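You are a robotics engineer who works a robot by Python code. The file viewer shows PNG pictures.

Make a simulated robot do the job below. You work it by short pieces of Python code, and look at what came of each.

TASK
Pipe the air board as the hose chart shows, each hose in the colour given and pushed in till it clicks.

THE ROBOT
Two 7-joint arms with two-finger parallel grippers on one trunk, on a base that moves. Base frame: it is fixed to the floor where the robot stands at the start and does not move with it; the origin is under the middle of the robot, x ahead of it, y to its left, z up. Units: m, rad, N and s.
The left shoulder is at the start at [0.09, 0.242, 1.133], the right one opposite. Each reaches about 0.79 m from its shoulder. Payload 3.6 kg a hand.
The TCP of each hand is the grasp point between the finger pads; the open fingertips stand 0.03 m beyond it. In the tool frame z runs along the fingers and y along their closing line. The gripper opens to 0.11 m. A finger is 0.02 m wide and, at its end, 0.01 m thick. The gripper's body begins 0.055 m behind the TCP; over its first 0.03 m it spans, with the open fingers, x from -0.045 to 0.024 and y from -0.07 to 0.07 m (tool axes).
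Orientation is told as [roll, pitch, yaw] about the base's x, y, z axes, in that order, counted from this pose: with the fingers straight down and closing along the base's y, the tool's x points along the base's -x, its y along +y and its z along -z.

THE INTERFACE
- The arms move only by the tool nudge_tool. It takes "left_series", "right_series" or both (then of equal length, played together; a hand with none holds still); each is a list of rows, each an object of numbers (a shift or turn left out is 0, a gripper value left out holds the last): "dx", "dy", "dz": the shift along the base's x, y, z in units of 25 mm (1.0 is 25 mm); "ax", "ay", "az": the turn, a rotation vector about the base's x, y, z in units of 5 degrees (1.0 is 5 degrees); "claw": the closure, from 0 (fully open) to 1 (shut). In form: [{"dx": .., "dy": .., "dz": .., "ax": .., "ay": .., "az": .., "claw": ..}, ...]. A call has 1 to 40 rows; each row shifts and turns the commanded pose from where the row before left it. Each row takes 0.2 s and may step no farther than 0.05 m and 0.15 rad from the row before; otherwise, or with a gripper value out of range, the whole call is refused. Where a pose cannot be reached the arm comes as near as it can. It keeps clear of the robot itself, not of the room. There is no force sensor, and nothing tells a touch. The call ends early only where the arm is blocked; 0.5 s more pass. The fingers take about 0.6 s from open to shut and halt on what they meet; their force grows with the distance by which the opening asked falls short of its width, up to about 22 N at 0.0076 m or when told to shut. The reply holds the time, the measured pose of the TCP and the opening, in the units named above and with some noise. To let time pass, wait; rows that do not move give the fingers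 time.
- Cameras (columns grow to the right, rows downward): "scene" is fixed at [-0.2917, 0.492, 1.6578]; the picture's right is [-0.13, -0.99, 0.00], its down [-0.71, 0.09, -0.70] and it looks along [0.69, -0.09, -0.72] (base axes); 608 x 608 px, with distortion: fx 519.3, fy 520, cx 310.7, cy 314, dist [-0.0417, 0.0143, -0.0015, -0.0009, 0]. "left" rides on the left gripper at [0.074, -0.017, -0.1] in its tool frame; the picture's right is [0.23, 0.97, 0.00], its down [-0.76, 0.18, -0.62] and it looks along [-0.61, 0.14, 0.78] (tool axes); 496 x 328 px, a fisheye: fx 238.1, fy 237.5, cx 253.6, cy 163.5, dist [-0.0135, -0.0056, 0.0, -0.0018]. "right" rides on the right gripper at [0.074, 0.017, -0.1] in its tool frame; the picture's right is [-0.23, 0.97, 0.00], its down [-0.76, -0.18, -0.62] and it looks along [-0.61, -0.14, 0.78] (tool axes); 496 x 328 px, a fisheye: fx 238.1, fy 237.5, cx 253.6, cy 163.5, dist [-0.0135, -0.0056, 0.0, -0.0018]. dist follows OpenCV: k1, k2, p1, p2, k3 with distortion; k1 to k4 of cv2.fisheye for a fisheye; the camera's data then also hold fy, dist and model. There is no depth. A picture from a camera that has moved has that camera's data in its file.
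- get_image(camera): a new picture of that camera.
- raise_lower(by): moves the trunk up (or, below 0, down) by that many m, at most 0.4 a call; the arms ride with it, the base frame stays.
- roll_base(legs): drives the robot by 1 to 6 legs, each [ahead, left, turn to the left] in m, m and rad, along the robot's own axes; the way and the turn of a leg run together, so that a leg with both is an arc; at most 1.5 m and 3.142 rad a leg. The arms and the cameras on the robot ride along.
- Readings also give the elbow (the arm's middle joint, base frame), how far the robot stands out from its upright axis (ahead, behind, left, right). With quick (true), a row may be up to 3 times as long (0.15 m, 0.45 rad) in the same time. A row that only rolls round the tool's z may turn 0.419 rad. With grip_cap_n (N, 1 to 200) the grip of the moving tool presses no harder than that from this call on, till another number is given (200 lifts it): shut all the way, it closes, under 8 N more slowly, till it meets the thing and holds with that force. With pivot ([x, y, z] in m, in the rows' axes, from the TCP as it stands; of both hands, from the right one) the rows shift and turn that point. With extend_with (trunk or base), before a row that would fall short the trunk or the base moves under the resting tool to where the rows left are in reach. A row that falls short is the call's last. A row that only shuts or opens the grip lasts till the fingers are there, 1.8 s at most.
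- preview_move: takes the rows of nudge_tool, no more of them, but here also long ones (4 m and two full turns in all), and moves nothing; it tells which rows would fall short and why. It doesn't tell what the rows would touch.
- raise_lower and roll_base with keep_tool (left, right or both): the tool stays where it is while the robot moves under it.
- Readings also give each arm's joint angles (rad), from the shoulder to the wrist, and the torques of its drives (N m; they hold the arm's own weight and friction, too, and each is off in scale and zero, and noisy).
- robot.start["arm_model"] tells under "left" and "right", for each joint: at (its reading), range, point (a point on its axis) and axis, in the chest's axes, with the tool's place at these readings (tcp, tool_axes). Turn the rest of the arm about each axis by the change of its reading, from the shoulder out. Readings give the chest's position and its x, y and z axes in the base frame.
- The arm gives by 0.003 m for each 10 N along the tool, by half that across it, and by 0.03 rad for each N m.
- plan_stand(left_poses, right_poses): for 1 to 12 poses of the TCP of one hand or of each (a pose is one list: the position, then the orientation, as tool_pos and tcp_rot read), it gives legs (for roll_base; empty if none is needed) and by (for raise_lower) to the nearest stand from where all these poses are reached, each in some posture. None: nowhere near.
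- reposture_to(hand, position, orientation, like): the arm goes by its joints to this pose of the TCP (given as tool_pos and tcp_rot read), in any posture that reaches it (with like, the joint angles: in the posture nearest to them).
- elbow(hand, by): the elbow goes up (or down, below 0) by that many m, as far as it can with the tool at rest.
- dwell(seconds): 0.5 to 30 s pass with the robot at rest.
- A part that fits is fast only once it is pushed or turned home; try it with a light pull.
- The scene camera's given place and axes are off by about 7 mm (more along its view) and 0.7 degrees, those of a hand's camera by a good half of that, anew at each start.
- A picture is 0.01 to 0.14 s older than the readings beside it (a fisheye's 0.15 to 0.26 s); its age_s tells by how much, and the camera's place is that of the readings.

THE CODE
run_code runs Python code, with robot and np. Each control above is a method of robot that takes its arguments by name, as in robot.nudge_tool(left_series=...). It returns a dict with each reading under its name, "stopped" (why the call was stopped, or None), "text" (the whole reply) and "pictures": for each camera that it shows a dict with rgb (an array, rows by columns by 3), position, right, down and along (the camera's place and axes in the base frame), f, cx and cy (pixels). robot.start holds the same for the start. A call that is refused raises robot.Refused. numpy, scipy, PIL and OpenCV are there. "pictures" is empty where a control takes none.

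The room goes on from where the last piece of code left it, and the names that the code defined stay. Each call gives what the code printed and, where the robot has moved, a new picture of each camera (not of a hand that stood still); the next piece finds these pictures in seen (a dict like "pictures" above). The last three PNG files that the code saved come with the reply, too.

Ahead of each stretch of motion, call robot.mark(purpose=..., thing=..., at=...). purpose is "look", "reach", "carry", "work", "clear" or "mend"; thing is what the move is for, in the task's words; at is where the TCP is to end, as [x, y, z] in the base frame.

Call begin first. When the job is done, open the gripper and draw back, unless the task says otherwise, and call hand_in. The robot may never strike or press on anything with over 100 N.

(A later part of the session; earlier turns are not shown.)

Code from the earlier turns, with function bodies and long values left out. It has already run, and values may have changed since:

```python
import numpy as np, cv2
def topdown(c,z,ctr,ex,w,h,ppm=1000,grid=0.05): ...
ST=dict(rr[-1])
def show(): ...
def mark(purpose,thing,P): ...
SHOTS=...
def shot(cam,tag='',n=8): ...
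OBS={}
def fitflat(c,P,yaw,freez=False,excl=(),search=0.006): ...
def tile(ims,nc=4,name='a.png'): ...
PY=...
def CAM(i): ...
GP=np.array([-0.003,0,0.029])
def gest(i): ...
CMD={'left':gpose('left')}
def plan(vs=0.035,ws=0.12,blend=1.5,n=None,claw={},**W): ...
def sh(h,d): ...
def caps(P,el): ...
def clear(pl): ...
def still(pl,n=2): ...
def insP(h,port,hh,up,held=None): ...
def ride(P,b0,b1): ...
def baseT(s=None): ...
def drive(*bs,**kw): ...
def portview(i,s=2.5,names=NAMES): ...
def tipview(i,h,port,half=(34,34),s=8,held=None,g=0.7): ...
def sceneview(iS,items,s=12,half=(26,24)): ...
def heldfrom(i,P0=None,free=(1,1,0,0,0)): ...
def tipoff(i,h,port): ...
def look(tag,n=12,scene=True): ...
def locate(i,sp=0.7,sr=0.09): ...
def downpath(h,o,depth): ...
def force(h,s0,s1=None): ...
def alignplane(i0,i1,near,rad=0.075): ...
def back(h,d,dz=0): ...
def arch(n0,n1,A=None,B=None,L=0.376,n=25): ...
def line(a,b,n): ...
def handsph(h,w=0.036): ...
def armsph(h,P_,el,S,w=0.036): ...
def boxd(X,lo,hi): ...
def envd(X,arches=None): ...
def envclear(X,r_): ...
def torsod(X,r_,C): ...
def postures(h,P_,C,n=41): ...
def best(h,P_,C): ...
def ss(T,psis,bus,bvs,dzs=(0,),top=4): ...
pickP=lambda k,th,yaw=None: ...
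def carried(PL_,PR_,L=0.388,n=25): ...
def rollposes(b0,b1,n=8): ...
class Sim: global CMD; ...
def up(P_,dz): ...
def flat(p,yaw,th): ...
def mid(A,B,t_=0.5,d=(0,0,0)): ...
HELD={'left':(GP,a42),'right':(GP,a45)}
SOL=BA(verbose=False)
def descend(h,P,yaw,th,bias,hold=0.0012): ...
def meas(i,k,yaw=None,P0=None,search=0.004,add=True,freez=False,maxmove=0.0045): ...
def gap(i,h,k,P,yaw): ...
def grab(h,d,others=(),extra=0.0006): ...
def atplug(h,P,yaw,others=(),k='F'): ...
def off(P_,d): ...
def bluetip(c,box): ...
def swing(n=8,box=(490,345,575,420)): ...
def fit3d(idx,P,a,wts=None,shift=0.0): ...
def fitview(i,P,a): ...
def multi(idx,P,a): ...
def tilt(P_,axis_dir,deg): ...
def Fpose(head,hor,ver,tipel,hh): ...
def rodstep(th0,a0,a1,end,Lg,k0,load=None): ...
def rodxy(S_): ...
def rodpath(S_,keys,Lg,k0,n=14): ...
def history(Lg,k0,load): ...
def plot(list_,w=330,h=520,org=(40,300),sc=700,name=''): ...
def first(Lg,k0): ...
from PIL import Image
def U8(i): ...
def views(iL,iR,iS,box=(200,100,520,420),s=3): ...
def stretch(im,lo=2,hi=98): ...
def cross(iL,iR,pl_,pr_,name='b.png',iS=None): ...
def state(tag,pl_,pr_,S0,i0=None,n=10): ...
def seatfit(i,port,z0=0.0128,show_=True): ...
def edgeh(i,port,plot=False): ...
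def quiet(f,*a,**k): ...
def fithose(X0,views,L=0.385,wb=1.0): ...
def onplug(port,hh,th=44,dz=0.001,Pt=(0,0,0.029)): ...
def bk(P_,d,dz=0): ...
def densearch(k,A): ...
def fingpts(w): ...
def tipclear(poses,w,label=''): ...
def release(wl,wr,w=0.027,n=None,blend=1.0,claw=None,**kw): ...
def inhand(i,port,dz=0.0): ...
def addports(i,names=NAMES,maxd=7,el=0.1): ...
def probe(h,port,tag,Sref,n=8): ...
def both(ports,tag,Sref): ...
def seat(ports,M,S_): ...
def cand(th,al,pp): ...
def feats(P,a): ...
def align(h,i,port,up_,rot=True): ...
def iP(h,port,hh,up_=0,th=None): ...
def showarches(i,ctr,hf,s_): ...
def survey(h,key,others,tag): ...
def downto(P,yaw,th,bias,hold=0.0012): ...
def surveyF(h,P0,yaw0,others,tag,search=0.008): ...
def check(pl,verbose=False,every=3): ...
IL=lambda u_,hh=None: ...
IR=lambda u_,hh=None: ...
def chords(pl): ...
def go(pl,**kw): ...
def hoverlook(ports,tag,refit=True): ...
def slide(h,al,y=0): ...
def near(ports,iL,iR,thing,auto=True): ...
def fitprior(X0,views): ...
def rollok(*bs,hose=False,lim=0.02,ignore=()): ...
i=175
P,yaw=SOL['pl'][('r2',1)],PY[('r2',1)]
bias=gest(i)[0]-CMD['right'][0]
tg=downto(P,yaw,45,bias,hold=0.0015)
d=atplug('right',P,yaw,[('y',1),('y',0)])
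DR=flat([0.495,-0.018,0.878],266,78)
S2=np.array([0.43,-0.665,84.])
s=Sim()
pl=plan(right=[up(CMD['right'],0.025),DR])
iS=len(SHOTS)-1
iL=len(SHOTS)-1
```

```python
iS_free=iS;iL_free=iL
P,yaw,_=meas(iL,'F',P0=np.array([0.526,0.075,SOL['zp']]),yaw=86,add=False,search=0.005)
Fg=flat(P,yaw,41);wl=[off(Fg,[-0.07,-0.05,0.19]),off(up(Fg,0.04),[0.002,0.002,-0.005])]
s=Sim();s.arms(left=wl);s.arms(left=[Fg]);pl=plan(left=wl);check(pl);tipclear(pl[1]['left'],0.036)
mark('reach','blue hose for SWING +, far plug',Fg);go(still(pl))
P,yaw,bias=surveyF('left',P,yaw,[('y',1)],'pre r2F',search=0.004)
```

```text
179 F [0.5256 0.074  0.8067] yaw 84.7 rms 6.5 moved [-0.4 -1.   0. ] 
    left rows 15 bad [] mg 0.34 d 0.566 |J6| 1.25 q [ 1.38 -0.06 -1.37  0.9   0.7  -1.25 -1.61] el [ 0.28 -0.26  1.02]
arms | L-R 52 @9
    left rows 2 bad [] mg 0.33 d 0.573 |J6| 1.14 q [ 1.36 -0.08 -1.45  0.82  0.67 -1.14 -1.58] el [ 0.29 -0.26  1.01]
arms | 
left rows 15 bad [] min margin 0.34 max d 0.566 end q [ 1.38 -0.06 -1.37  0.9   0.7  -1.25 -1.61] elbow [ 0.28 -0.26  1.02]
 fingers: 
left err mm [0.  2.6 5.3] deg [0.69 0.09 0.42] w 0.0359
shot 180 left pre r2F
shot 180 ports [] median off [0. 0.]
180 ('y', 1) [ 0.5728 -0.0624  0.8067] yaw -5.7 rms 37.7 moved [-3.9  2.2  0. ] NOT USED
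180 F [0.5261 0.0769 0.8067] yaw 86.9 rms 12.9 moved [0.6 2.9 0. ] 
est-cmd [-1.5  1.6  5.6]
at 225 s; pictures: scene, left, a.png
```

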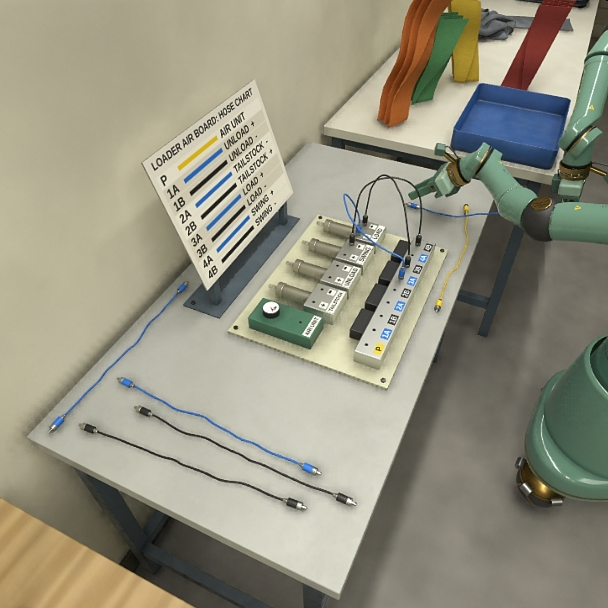

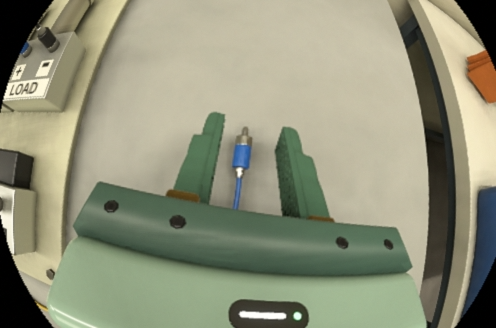

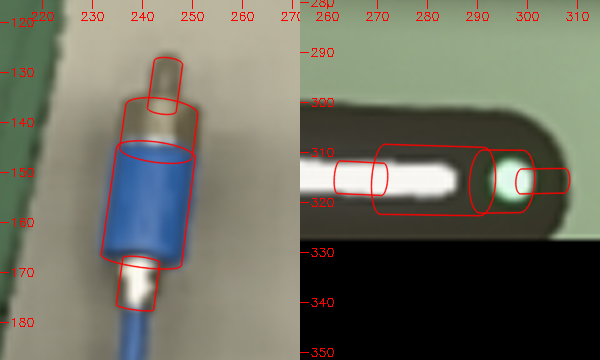

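```python
tg=downto(P,yaw,41,bias);pl=plan(left=[up(tg,0.014),tg],n=4,blend=0);check(pl);go(still(pl))
shot('left','at r2F');i=len(SHOTS)-1;SOL['nz'][i]=np.zeros(6);d,im=gap(i,'left','F',P,yaw);tile([im],1)
c=CAM(i);print('free z fit',fitflat(c,P,yaw,freez=True,search=0.002))
```

```text
left rows 4 bad [] min margin 0.28 max d 0.579 end q [ 1.35 -0.12 -1.45  0.76  0.65 -1.15 -1.55] elbow [ 0.3  -0.26  1.01]
left err mm [-0.2  1.4  4.7] deg [ 0.56  0.01 -0.03] w 0.0359
shot 181 left at r2F
181 F [0.5262 0.0761 0.8067] yaw 87.2 rms 14.0 moved [ 0.  -0.8  0. ] 
plug - grasp point mm [-0.8  0.1 -1. ] corner height mm 1.51 yaw diff 0.3 est-cmd [-0.7  0.8  5.4]
free z fit (array([0.5264, 0.0766, 0.805 ]), np.float64(87.2388540359314), 13.92603573631027)
at 227 s; pictures: scene, left, a.png
```

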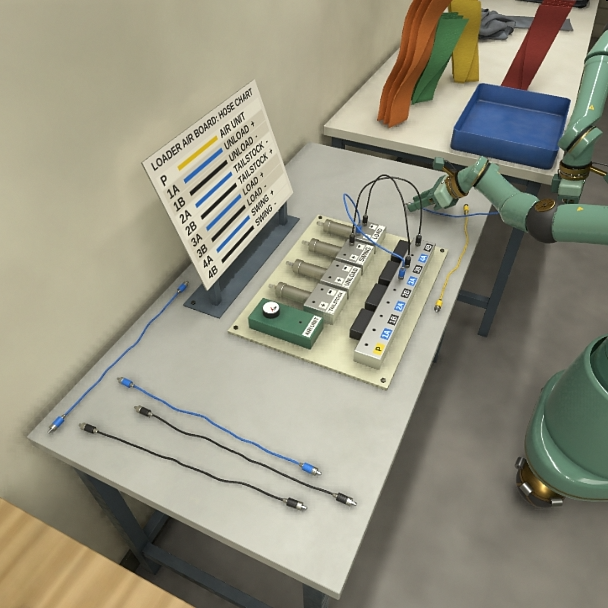

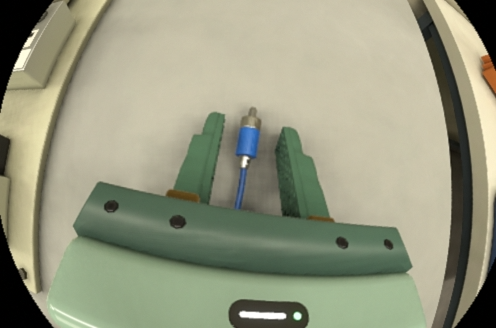

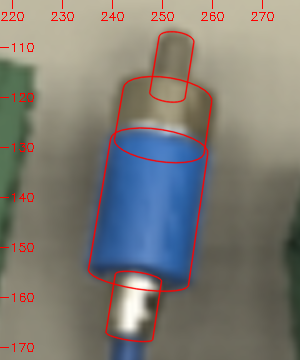

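```python
Sa=dict(ST);grab('left',d,[],extra=0.0022);print(force('left',Sa))
S2=baseT();HF,HN=128,280
ss([('left',insP('left','SW+',HF,0)),('right',insP('right','4A',HN,0))],(45,50,55,60),np.arange(-0.03,0.13,0.03),(-0.38,-0.41,-0.44),top=12);
```

```text
left err mm [-1.9  2.3  7.8] deg [ 0.56 -0.07 -0.12] w 0.0132
shot 182 left closed
shot 182 ports [] median off [0. 0.]
shot 182 in hand P [-2.32 -0.08 29.46] theta 40.5 side 0.0 rms 14.8
   corner height mm 0.31 tip y -0.08
[-1.  -3.2  3.4]
  0.69 (0.12, -0.41, 55.0, 0.0) mg 0.41 d 0.50 el [-0.09  0.07  0.98] arm 0.053 arch3A hand 0.026 arch3A tor 0.32 | mg 0.28 d 0.35 el [ 0.38 -0.37  0.84] arm 0.077 arch4B hand 0.013 arch4B tor 0.03
  0.67 (0.09, -0.41, 55.0, 0.0) mg 0.45 d 0.50 el [-0.1   0.07  0.99] arm 0.053 arch3A hand 0.026 arch3A tor 0.32 | mg 0.27 d 0.35 el [ 0.34 -0.37  0.84] arm 0.077 arch4B hand 0.013 arch4B tor 0.04
  0.66 (-0.03, -0.44, 45.0, 0.0) mg 0.45 d 0.54 el [-0.12  0.09  1.03] arm 0.053 arch3A hand 0.026 arch3A tor 0.34 | mg 0.27 d 0.42 el [ 0.46 -0.37  1.12] arm 0.077 arch4B hand 0.013 arch4B tor 0.19
  0.64 (0.09, -0.41, 60.0, 0.0) mg 0.46 d 0.52 el [-0.1   0.07  1.  ] arm 0.053 arch3A hand 0.026 arch3A tor 0.31 | mg 0.26 d 0.33 el [ 0.37 -0.36  0.84] arm 0.077 arch4B hand 0.013 arch4B tor 0.05
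  0.61 (0.12, -0.44, 60.0, 0.0) mg 0.43 d 0.54 el [-0.06  0.04  1.  ] arm 0.053 arch3A hand 0.026 arch3A tor 0.33 | mg 0.25 d 0.36 el [ 0.36 -0.37  0.84] arm 0.077 arch4B hand 0.013 arch4B tor 0.04
  0.60 (0.06, -0.41, 55.0, 0.0) mg 0.44 d 0.51 el [-0.12  0.09  1.01] arm 0.053 arch3A hand 0.026 arch3A tor 0.32 | mg 0.24 d 0.34 el [ 0.3  -0.38  0.84] arm 0.077 arch4B hand 0.013 arch4B tor 0.04
  0.60 (0.12, -0.38, 60.0, 0.0) mg 0.43 d 0.49 el [-0.11  0.09  0.99] arm 0.053 arch3A hand 0.026 arch3A tor 0.31 | mg 0.24 d 0.31 el [ 0.4  -0.35  0.83] arm 0.077 arch4B hand 0.013 arch4B tor 0.03
  0.57 (0.03, -0.38, 55.0, 0.0) mg 0.43 d 0.50 el [-0.14  0.13  1.03] arm 0.053 arch3A hand 0.026 arch3A tor 0.31 | mg 0.24 d 0.32 el [ 0.26 -0.37  0.83] arm 0.077 arch4B hand 0.013 arch4B tor 0.03
  0.55 (0.12, -0.44, 55.0, 0.0) mg 0.40 d 0.52 el [-0.07  0.04  0.98] arm 0.053 arch3A hand 0.026 arch3A tor 0.33 | mg 0.22 d 0.38 el [ 0.39 -0.37  0.85] arm 0.077 arch4B hand 0.013 arch4B tor 0.05
  0.54 (0.09, -0.38, 60.0, 0.0) mg 0.45 d 0.50 el [-0.12  0.1   1.  ] arm 0.053 arch3A hand 0.026 arch3A tor 0.30 | mg 0.22 d 0.30 el [ 0.37 -0.36  0.83] arm 0.077 arch4B hand 0.013 arch4B tor 0.04
  0.53 (0.06, -0.41, 60.0, 0.0) mg 0.46 d 0.53 el [-0.11  0.08  1.01] arm 0.053 arch3A hand 0.026 arch3A tor 0.31 | mg 0.21 d 0.32 el [ 0.34 -0.37  0.83] arm 0.077 arch4B hand 0.013 arch4B tor 0.06
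  0.53 (0.09, -0.44, 55.0, 0.0) mg 0.44 d 0.53 el [-0.08  0.05  1.  ] arm 0.053 arch3A hand 0.026 arch3A tor 0.33 | mg 0.21 d 0.37 el [ 0.35 -0.38  0.85] arm 0.077 arch4B hand 0.013 arch4B tor 0.05
at 228 s; pictures: scene, left, a.png
```

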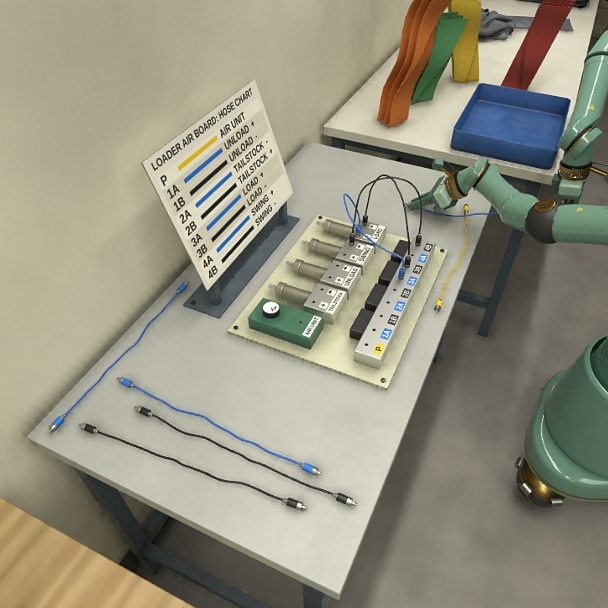

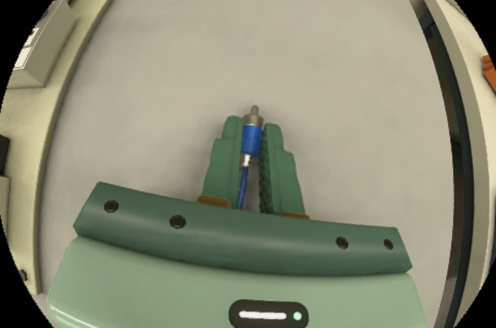

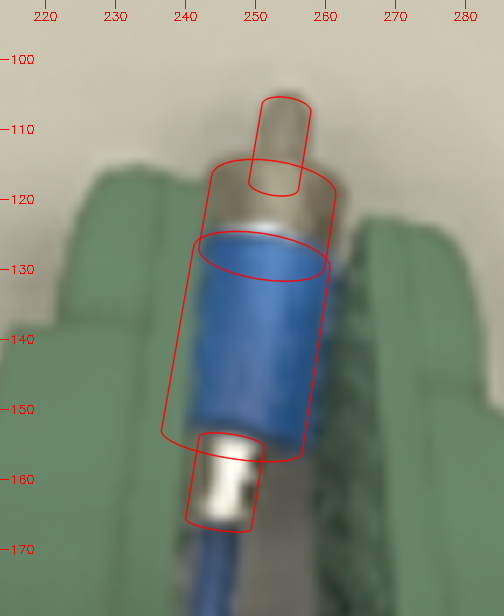

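```python
def arcs(pl):
    o=[]
    for A,B in zip(pl[1]['left'],pl[1]['right']):
        E=[P_[0]+P_[1]@(HELD[h][0]-GP-HELD[h][1]*0.0205) for h,P_ in(('left',A),('right',B))];c=np.linalg.norm(E[0]-E[1]);e=(E[0]-E[1])/c
        f=[np.arccos(np.clip((A[1]@HELD['left'][1])@e,-1,1)),np.arccos(np.clip(-(B[1]@HELD['right'][1])@e,-1,1))];m=np.mean(f)
        o.append('%.0f/%.0f:%.0f(%+.0f)'%(*np.degrees(f),c*1e3,(c-0.385*np.sin(m)/m)*1e3))
    print(' '.join(o))
S3=np.array([-0.06,-0.42,42.]);HF,HN=128,282
IL=lambda u_,hh=None:insP('left','SW+',hh or HF,u_);IR=lambda u_,hh=None:insP('right','4A',hh or HN,u_)
CL3=off(IL(0.205,135),[-0.02,0.03,0]);CR3=off(IR(0.205,283),[0,-0.02,0]);CL_=ride(CL3,S3,S2);CR_=ride(CR3,S3,S2);print(CL_[0],CR_[0])
l1=off(CMD['left'],[0,-0.012,0.028]);r1=off(CMD['right'],[0,0.006,0.0])
l2=(np.array([0.49,-0.045,0.895]),mid(l1,CL_,0.72)[1]);r2=(np.array([0.56,-0.315,0.895]),mid(r1,CR_,0.7)[1])
l3=(np.array([0.40,-0.085,1.02]),CL_[1]);r3=(np.array([0.52,-0.265,1.02]),CR_[1])
wl=[l1,l2,l3,CL_];wr=[r1,r2,r3,CR_]
s=Sim();s.hose=True;s.arms(left=wl,right=wr);s.roll(S3)
dl=[off(IL(0.13,130),[-0.04,0.05,0]),off(IL(0.06),[-0.022,0.03,0]),IL(0.012)];dr=[off(IR(0.12),[0,-0.01,0]),IR(0.05),IR(0.012)]
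s.arms(left=dl,right=dr)
pl=plan(left=wl,right=wr);arcs(pl);check(pl)
```

```text
[ 0.2085 -0.042   1.0718] [ 0.4054 -0.1316  1.0712]
    left rows 26 bad [] mg 0.20 d 0.573 |J6| 1.22 q [ 1.48  0.76 -0.6   1.19  2.66 -2.42 -0.11] el [ 0.03 -0.28  1.09]
    right rows 26 bad [9, 10, 11, 12, 13, 14, 15, 16, 17] mg 0.01 d 0.401 |J6| 0.36 q [ 2.43  0.32 -2.05  1.88 -1.54  0.52 -2.75] el [ 0.78 -0.35  1.31]
arms | lhand 44 arch4B@13, rtor 47 @6, hose 7 table@0, slack 179 @25
roll | slack 179 @0
    left rows 8 bad [] mg 0.21 d 0.539 |J6| 2.29 q [ 1.02  0.56 -0.34  1.2   2.23 -2.29 -0.51] el [-0.1   0.08  0.97]
    right rows 8 bad [] mg 0.31 d 0.423 |J6| 0.41 q [ 1.95  0.22 -2.13  1.78 -2.48  0.48 -2.12] el [ 0.43 -0.37  1.18]
arms | lhand 21 arch3A@7, larm 53 arch3A@7, rhand 14 arch4B@7, hose 4 arch3A@6, slack 171 @2
12/46:362(-7) 9/46:347(-23) 5/49:337(-34) 5/52:329(-40) 9/54:321(-44) 14/57:314(-46) 20/60:307(-47) 25/63:301(-47) 31/66:295(-46) 37/68:289(-44) 42/71:284(-41) 48/75:278(-38) 52/80:269(-38) 54/86:257(-40) 57/91:245(-42) 62/94:234(-43) 68/96:223(-43) 75/97:210(-46) 83/95:194(-54) 87/93:186(-59) 88/92:188(-57) 88/92:192(-53) 89/91:199(-47) 89/91:207(-39) 90/90:214(-31) 90/90:218(-27)
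left rows 26 bad [] min margin 0.20 max d 0.573 end q [ 1.48  0.76 -0.6   1.19  2.66 -2.42 -0.11] elbow [ 0.03 -0.28  1.09]
right rows 26 bad [9, 10, 11, 12, 13, 14, 15, 16, 17] min margin 0.01 max d 0.401 end q [ 2.43  0.32 -2.05  1.88 -1.54  0.52 -2.75] elbow [ 0.78 -0.35  1.31]
Traceback (most recent call last):
  File "code167", line 18, in <module>
    pl=plan(left=wl,right=wr);arcs(pl);check(pl)
                                       ~~~~~^^^^
  File "code147", line 11, in check
    if 'every row is in reach' not in r['text']: raise RuntimeError('preview: '+r['text'])
                                                 ^^^^^^^^^^^^^^^^^^^^^^^^^^^^^^^^^^^^^^^^^
RuntimeError: preview: right hand would fall short: row 10, 11, 12, 13 (row 10: joint 4 at its end (1 is at the shoulder); short by 0.007 m and 0.087 rad; another posture of the arm reaches the last pose; with extend_with the robot looks for a place from which the rows are in reach)
at 228 s; pictures: scene
```

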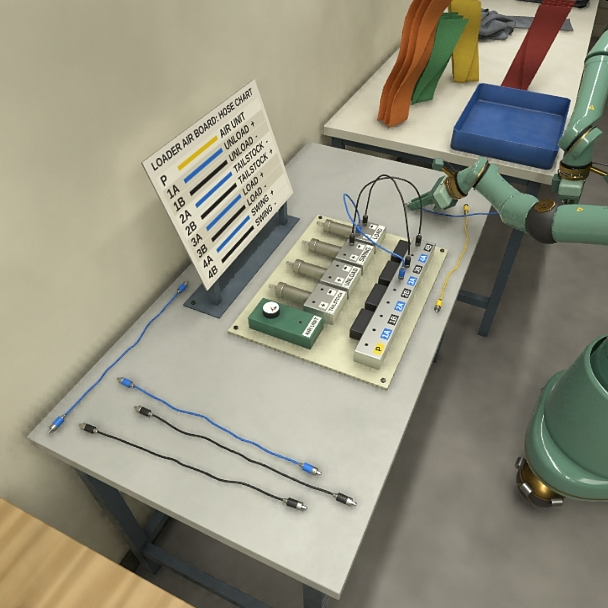

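```python
def tryit(wl,wr):
    s=Sim();s.hose=True;s.arms(left=wl,right=wr);pl=plan(left=wl,right=wr);arcs(pl)
    r=robot.preview_move(**pl[0]);print('  ',r['text'][:200]);return pl
l1=off(CMD['left'],[0,-0.008,0.025]);r1=off(CMD['right'],[0,0.004,0.0])
for (p2,f2,p3,f3) in(([0.50,-0.30,0.885],0.42,[0.47,-0.225,1.0],0.8),([0.48,-0.30,0.87],0.5,[0.45,-0.23,0.99],0.85),([0.53,-0.28,0.87],0.45,[0.50,-0.21,0.99],0.8)):
    l2=(np.array([0.485,-0.02,0.89]),mid(l1,CL_,0.62)[1]);r2=(np.array(p2),mid(r1,CR_,f2)[1])
    l3=(np.array([0.36,-0.06,1.03]),mid(l1,CL_,0.92)[1]);r3=(np.array(p3),mid(r1,CR_,f3)[1])
    tryit([l1,l2,l3,CL_],[r1,r2,r3,CR_])
```

```text
left rows 24 bad [] mg 0.20 d 0.574 |J6| 1.21 q [ 1.51  0.79 -0.68  1.19  2.67 -2.35 -0.17] el [ 0.02 -0.28  1.1 ]
    right rows 24 bad [] mg 0.17 d 0.401 |J6| 0.52 q [ 2.43  0.32 -2.05  1.88 -1.54  0.52 -2.75] el [ 0.78 -0.35  1.31]
arms | lhand 31 arch4B@13, rtor 50 @7, hose 7 table@0, slack 179 @23
12/46:363(-6) 9/46:350(-20) 6/48:339(-32) 8/50:329(-39) 12/52:320(-45) 18/54:311(-49) 23/56:302(-53) 29/58:293(-55) 34/61:284(-59) 39/65:272(-63) 42/69:258(-69) 45/75:244(-74) 48/79:230(-81) 53/81:215(-89) 58/81:201(-96) 65/82:189(-99) 72/81:179(-101) 81/79:170(-102) 86/80:168(-96) 87/82:175(-84) 88/85:186(-69) 89/87:200(-51) 90/89:212(-35) 90/90:218(-27)
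   every row is in reach
    left rows 24 bad [] mg 0.20 d 0.574 |J6| 1.21 q [ 1.51  0.79 -0.68  1.19  2.67 -2.35 -0.17] el [ 0.02 -0.28  1.1 ]
    right rows 24 bad [] mg 0.16 d 0.401 |J6| 0.51 q [ 2.39  0.34 -2.01  1.88 -1.59  0.56 -2.75] el [ 0.79 -0.34  1.3 ]
arms | lhand 31 arch4B@13, rtor 47 @8, hose 7 table@0, slack 179 @23
12/46:363(-6) 9/46:350(-20) 6/47:339(-32) 9/49:330(-39) 14/51:321(-44) 20/53:312(-47) 26/55:303(-50) 33/57:295(-52) 39/59:287(-53) 45/61:278(-54) 49/65:267(-57) 53/70:252(-63) 56/75:237(-70) 60/77:221(-80) 65/78:206(-87) 70/79:193(-92) 77/79:181(-96) 84/78:170(-99) 89/78:167(-96) 89/81:173(-85) 89/84:184(-70) 90/87:198(-52) 90/89:211(-35) 90/90:218(-27)
   every row is in reach
    left rows 24 bad [] mg 0.20 d 0.574 |J6| 1.21 q [ 1.51  0.79 -0.68  1.19  2.67 -2.35 -0.17] el [ 0.02 -0.28  1.1 ]
    right rows 24 bad [] mg 0.18 d 0.401 |J6| 0.66 q [ 2.32  0.36 -1.92  1.88 -1.68  0.66 -2.76] el [ 0.8  -0.33  1.28]
arms | lhand 31 arch4B@13, hose 7 table@0, slack 179 @23
12/46:362(-7) 8/46:347(-23) 5/47:334(-38) 6/49:322(-48) 11/51:310(-56) 17/53:299(-63) 22/54:288(-69) 29/56:277(-74) 34/58:267(-78) 39/61:255(-83) 42/66:240(-89) 45/72:226(-95) 48/77:212(-101) 52/80:200(-106) 58/81:190(-107) 65/81:182(-107) 73/81:174(-105) 82/79:168(-103) 87/79:169(-94) 88/82:178(-81) 88/85:189(-65) 89/87:202(-48) 90/89:213(-34) 90/90:218(-27)
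   every row is in reach
at 228 s; pictures: scene
```

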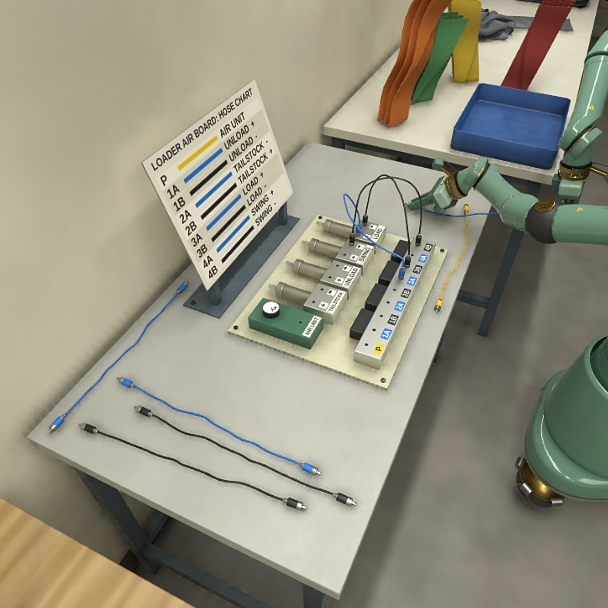

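```python
l1=off(CMD['left'],[0,-0.006,0.018]);l2=(np.array([0.485,-0.02,0.885]),tilt(mid(l1,CL_,0.6),270,0)[1])
lb=(np.array([0.512,0.035,0.85]),mid(flat([0,0,0],92,66),l2,0.42)[1])
r2=(np.array([0.50,-0.305,0.885]),mid(r1,CR_,0.42)[1]);l3=(np.array([0.345,-0.055,1.035]),mid(l1,CL_,0.94)[1]);r3=(np.array([0.475,-0.235,1.01]),mid(r1,CR_,0.75)[1])
pl=tryit([l1,lb,l2,l3,CL_],[r1,r2,r3,CR_])
```

```text
left rows 24 bad [] mg 0.19 d 0.588 |J6| 1.20 q [ 1.55  0.82 -0.77  1.19  2.67 -2.28 -0.23] el [ 0.01 -0.29  1.11]
    right rows 24 bad [] mg 0.16 d 0.401 |J6| 0.52 q [ 2.43  0.32 -2.05  1.88 -1.54  0.52 -2.75] el [ 0.78 -0.35  1.31]
arms | lhand 29 arch4B@13, rtor 46 @7, hose 5 table@0, slack 176 @0
12/46:364(-4) 8/47:354(-17) 5/48:346(-25) 8/50:339(-29) 14/53:333(-30) 20/55:327(-31) 27/57:322(-30) 33/59:314(-31) 37/62:302(-37) 40/65:287(-46) 42/70:270(-56) 43/76:254(-66) 44/80:238(-75) 48/82:225(-83) 53/83:213(-87) 59/84:203(-90) 66/84:192(-92) 75/83:181(-93) 83/81:175(-91) 86/83:179(-81) 87/85:189(-66) 89/88:201(-49) 90/89:212(-35) 90/90:218(-27)
   every row is in reach
at 228 s; pictures: scene
```

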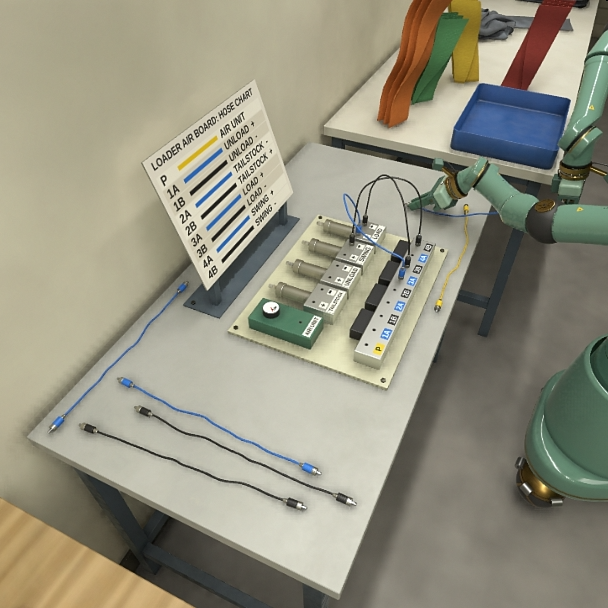

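```python
mark('carry','blue hose 4A to SWING +',IL(0));go(pl);show()
iL,iR,iS=look('r2 carry',n=6);views(iL,iR,iS,box=(330,20,608,300))
```

```text
left err mm [-0.7  2.5  3.3] deg [-0.4   0.73 -0.23] w 0.0132
right err mm [-0.5 -0.7 -0. ] deg [ 0.81  0.95 -0.05] w 0.013
left G [ 0.2078 -0.0395  1.0751] z [ 0.638 -0.042 -0.769] x [-0.768  0.038 -0.64 ] w 0.0132 q [ 1.54  0.77 -0.69  1.16  2.69 -2.4  -0.13] el [ 0.02 -0.28  1.1 ]
right G [ 0.4049 -0.1324  1.0712] z [-0.599  0.422 -0.68 ] x [ 0.558 -0.389 -0.733] w 0.013 q [ 2.38  0.35 -1.99  1.89 -1.65  0.56 -2.7 ] el [ 0.79 -0.34  1.3 ]
base [ 0.4343 -0.6501 83.9939] chest [ 0.441 -0.58   1.137] t 233.7
shot 183 left r2 carry
shot 184 right r2 carry
shot 185 scene r2 carry
at 234 s; pictures: scene, right, left, a.png, b.png
```

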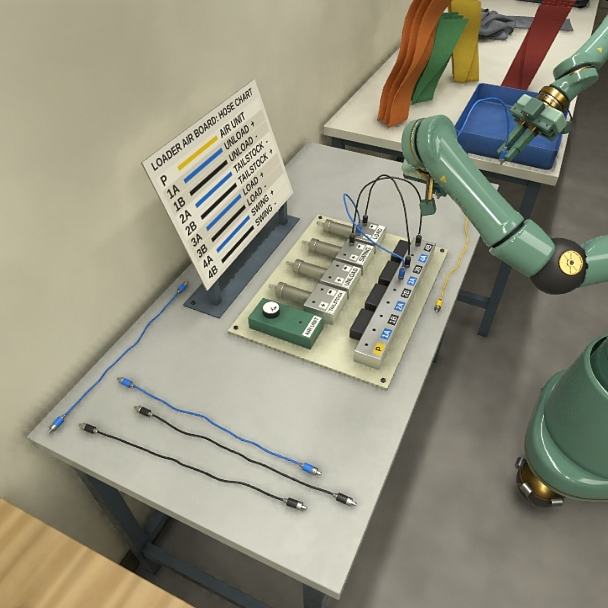

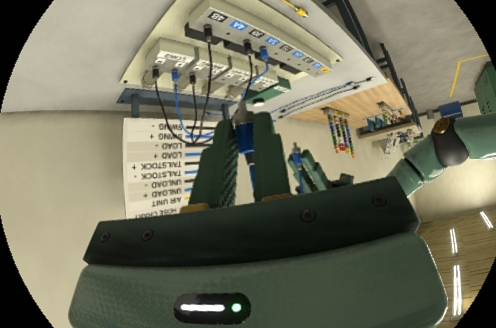

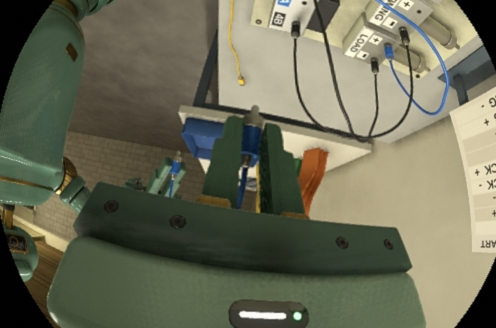

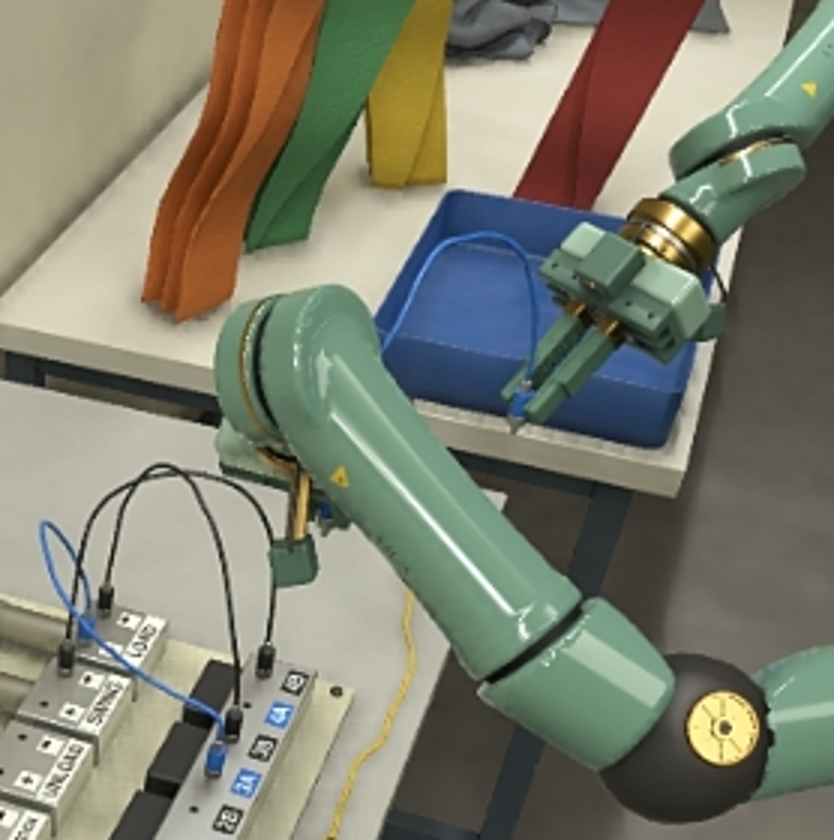

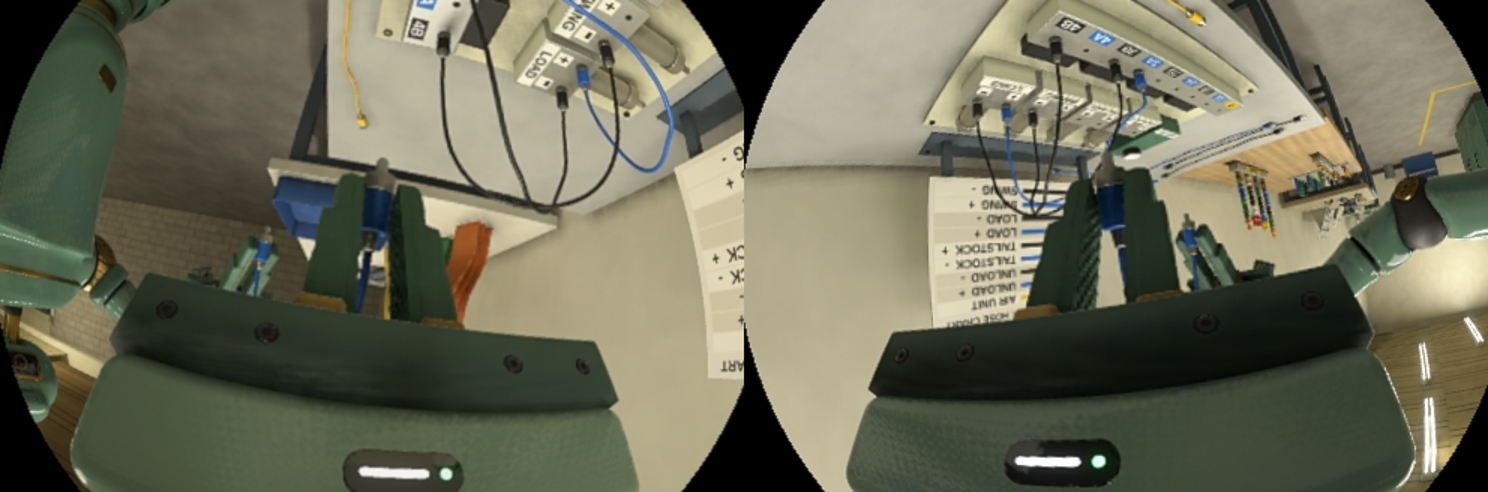

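```python
rollok(S3,hose=True);drive(S3)
iL,iR,iS=look('r2 above',n=8)
for i in (iL,iR): addports(i);locate(i)
for h,i in(('left',iL),('right',iR)): print(h,'est-cmd',np.round((gest(i)[0]-CMD[h][0])*1e3,1))
BL=np.array([-0.002,0.002,0.006]);BRt=np.array([0.0005,-0.001,0.002])
dl=[off(IL(0.13,130),[-0.04,0.05,0]),off(IL(0.055),[-0.02,0.026,0]),off(IL(0.010),-BL)];dr=[off(IR(0.12),[0,-0.01,0]),off(IR(0.05),-BRt),off(IR(0.010),-BRt)]
s=Sim();s.arms(left=dl,right=dr);pl=plan(left=dl,right=dr,vs=0.028,blend=1);check(pl)
for h in CMD: tipclear(pl[1][h],0.013,h)
```

```text
roll | slack 179 @0
[[-0.019896275921808634, 0.5572540421131448, -0.7329311157605322]]
left G [0.1886 0.1789 1.0757] z [ 0.449 -0.457 -0.768] x [-0.545  0.541 -0.64 ] w 0.0132 q [ 1.54  0.77 -0.69  1.16  2.69 -2.4  -0.13] el [-0.11  0.12  1.1 ]
right G [ 0.274  -0.0206  1.0723] z [-0.164  0.714 -0.681] x [ 0.155 -0.663 -0.733] w 0.013 q [ 2.38  0.35 -1.99  1.9  -1.64  0.56 -2.7 ] el [ 0.42 -0.44  1.3 ]
base [-0.0529 -0.4276 42.0805] chest [ 0.002 -0.378  1.136] t 237.3
shot 186 left r2 above
shot 187 right r2 above
shot 188 scene r2 above
shot 186 ports ['4A'] median off [0.28 0.19]
  located 186 [-0.23 -0.13 -0.12  0.02 -0.03 -0.01] rms px 0.02
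shot 187 ports ['AIR', 'TAIL+', 'TAIL-', 'UNL+', 'UNL-'] median off [-0.2  -0.36]
  located 187 [ 0.25  0.2   0.27 -0.04  0.01  0.01] rms px 0.05
left est-cmd [0.4 2.2 4.4]
right est-cmd [-1.6 -0.5 -0.3]
    left rows 9 bad [] mg 0.19 d 0.540 |J6| 2.24 q [ 1.02  0.6  -0.38  1.2   2.25 -2.24 -0.56] el [-0.1   0.08  0.97]
    right rows 9 bad [] mg 0.29 d 0.426 |J6| 0.51 q [ 1.88  0.22 -2.05  1.77 -2.46  0.56 -2.24] el [ 0.44 -0.37  1.15]
arms | lhand 22 arch3A@8, larm 50 arch3A@8, rhand 14 arch4B@8
left rows 10 bad [] min margin 0.19 max d 0.542 end q [ 1.01  0.58 -0.34  1.2   2.24 -2.28 -0.54] elbow [-0.1   0.08  0.97]
right rows 10 bad [] min margin 0.29 max d 0.426 end q [ 1.88  0.22 -2.05  1.77 -2.46  0.56 -2.24] elbow [ 0.44 -0.37  1.15]
left fingers: 4B 23@9, cyl 18@9
right fingers: 4B 21@9, 3B 23@9, manif 20@9
at 237 s; pictures: scene, right, left
```

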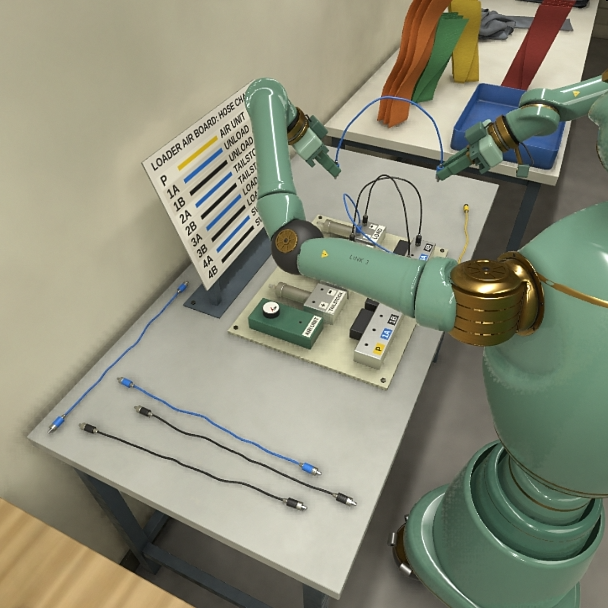

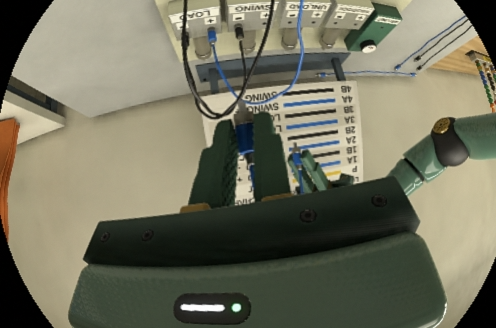

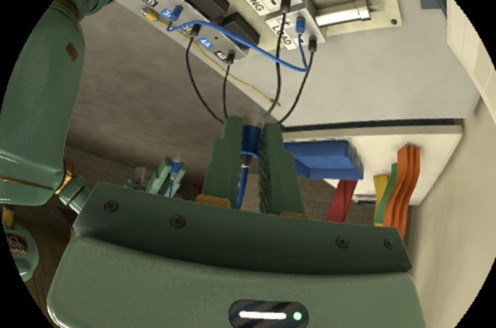

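```python
go(still(pl,2));ports=dict(left='SW+',right='4A');iL,iR,iS=hoverlook(ports,'r2 hover')
```

```text
left err mm [-0.9  4.5  5.7] deg [ 0.23  0.85 -0.07] w 0.0132
right err mm [-1.1  1.2  0.7] deg [ 1.17  0.21 -0.17] w 0.013
shot 189 left r2 hover
shot 190 right r2 hover
shot 191 scene r2 hover
shot 189 ports ['1B', '2A', '2B', 'UNL+', 'UNL-', 'SW+'] median off [0.44 0.46]
  located 189 [-0.36 -0.68  0.05  0.01  0.   -0.12] rms px 0.06
shot 189 in hand P [-1.89 -0.08 29.97] theta 40.5 side 0.0 rms 21.1
   slid mm 0.67
left SW+ tip-port mm [-0.08  2.63 10.29] axis lean deg [-0.9  0.2]
shot 190 ports ['P', '1A', '1B', '2A', '2B', '4A'] median off [ 0.4 -0.1]
  located 190 [ 0.26  0.13  0.42 -0.02 -0.06 -0.07] rms px 0.05
shot 190 in hand P [-1.38  0.14 28.04] theta 45.9 side 0.0 rms 16.7
   slid mm 0.33
right 4A tip-port mm [-2.06  2.74  7.63] axis lean deg [-0.2  1.1]
at 241 s; pictures: scene, right, left, a.png, b.png
```

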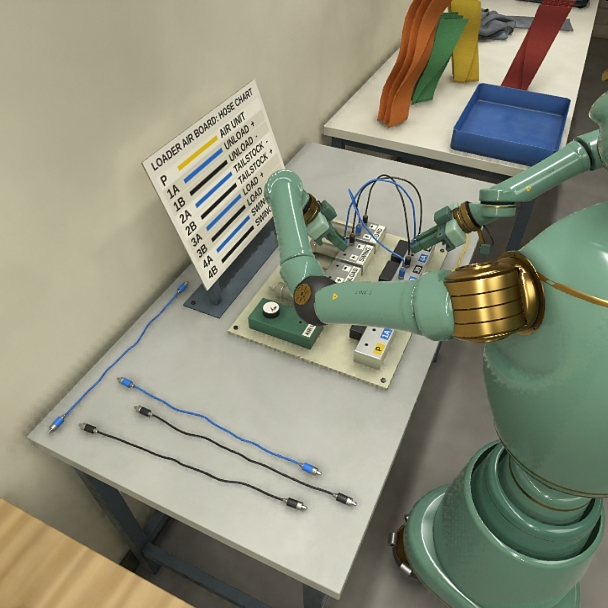

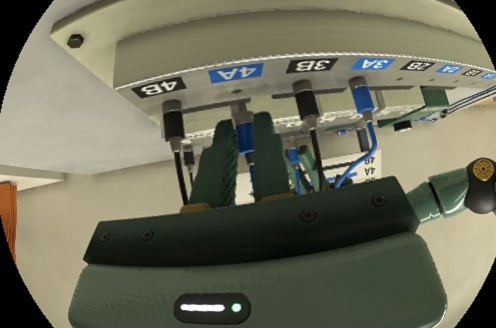

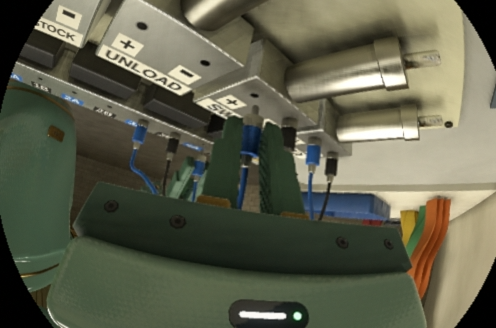

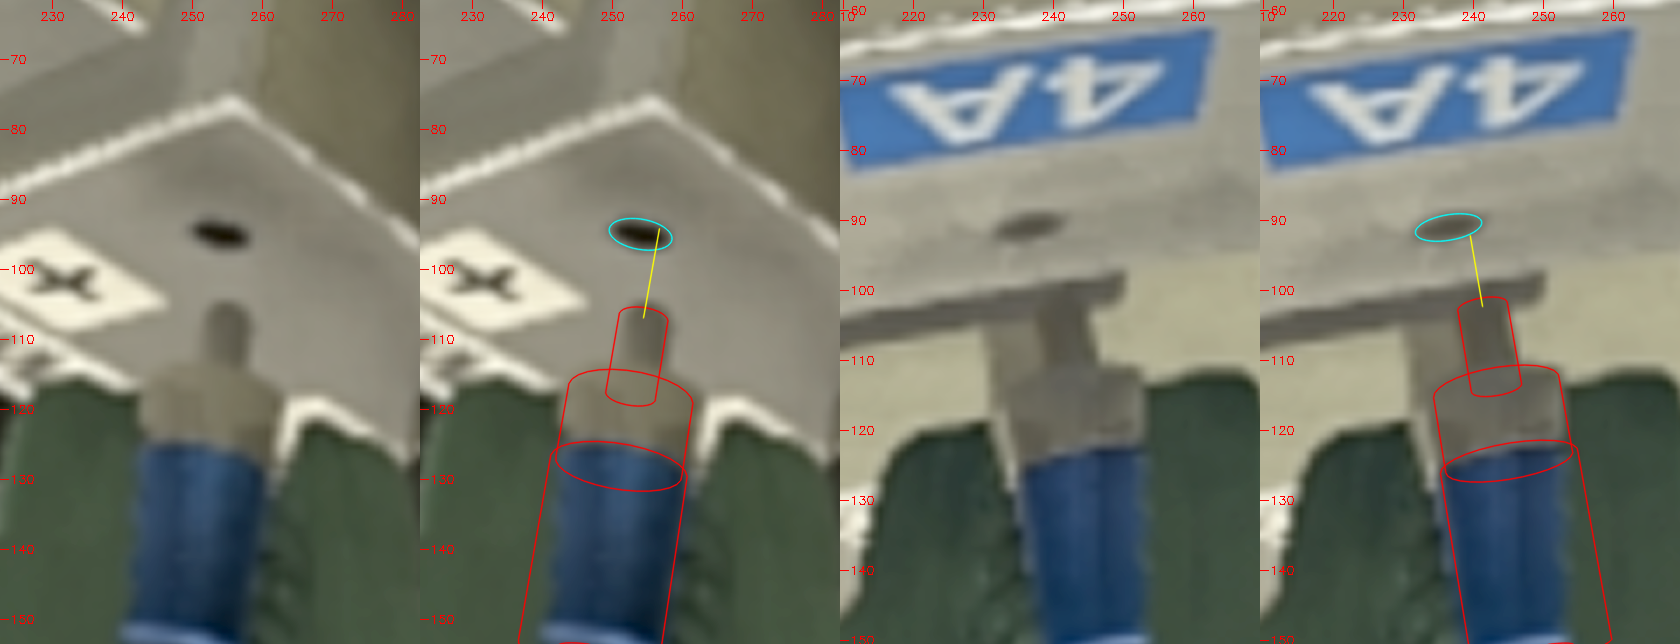

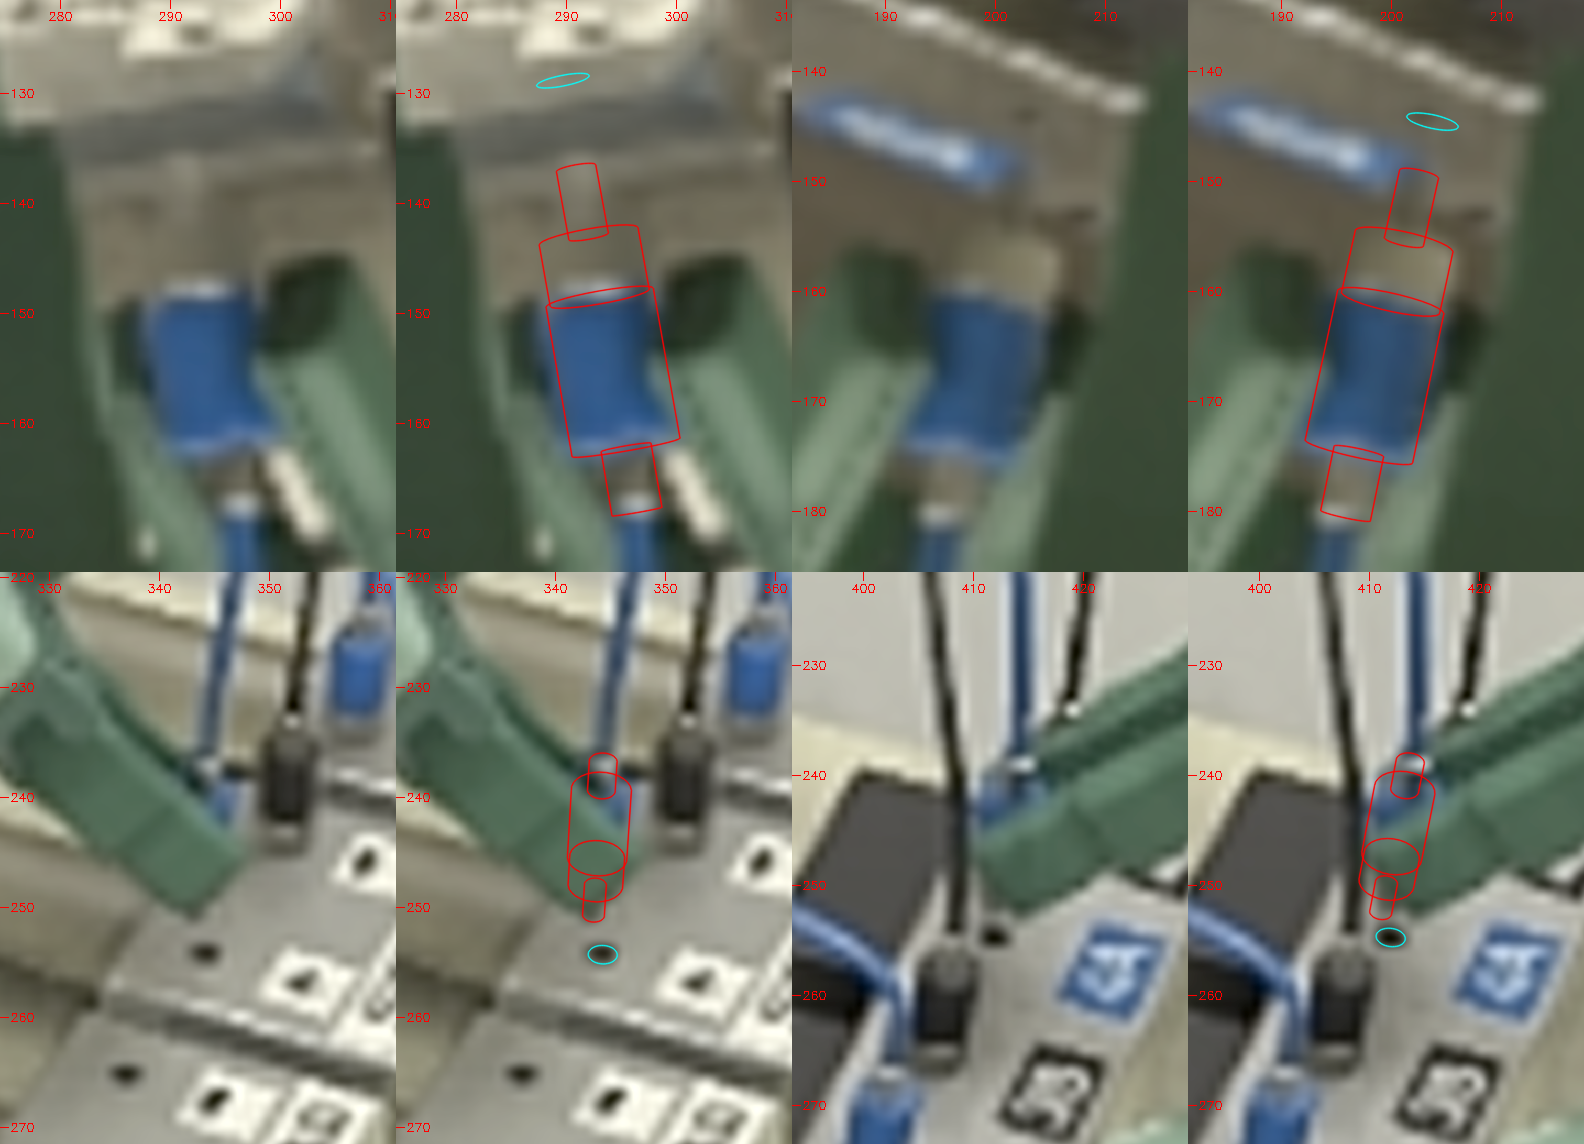

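```python
slide('left',0.6,0.4);slide('right',0.35,-0.2)
PULL=dict(left=0.0024,right=0.0020)
def seat(ports,M,S_):
    z0={h:CMD[h][0][2]-M[h]['o'][2] for h in ports}
    W={h:downpath(h,M[h]['o'],0.005) for h in ports};quiet(go,still(plan(n=4,blend=0,**W),1));m=both(ports,'in',S_)
    def pic(m): tile(sum([tipview(m[h]['i'],h,p_,half=(30,38),s=7) for h,p_ in ports.items()],[]),4,'a.png')
    if any(m[h]['o'][2]>-0.0013 for h in ports): print('NOT IN');pic(m);return None
    quiet(go,still(plan(n=4,**{h:[sh(h,[0,0,-0.0122 if h=='left' else -0.0118])] for h in ports}),1));m=both(ports,'home',S_)
    if any(m[h]['e']>8.3 or m[h]['F'][2]<12.5 for h in ports): print('NOT HOME?');pic(m);return m,z0
    quiet(go,still(plan(n=3,**{h:[sh(h,[0,0,z0[h]+m[h]['o'][2]+PULL[h]-CMD[h][0][2]])] for h in ports}),1));m=both(ports,'light pull',S_);pic(m);return m,z0
M,S0,r=near(ports,iL,iR,'blue hose 4A to SWING +')
```

```text
>> left SW+ near t 241.7 tip [ 1.64 -1.04  2.47] edge 6.0 F [0. 0. 0.] w 0.0132 ports 6
>> right 4A near t 241.7 tip [ 0.17 -0.93  3.18] edge 5.1 F [0. 0. 0.] w 0.013 ports 4
left SW+ tip-port mm [ 1.64 -1.04  2.47] axis lean deg [-0.9  0.2]
right 4A tip-port mm [ 0.17 -0.93  3.18] axis lean deg [-0.2  1.1]
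at 242 s; pictures: scene, right, left, b.png
```

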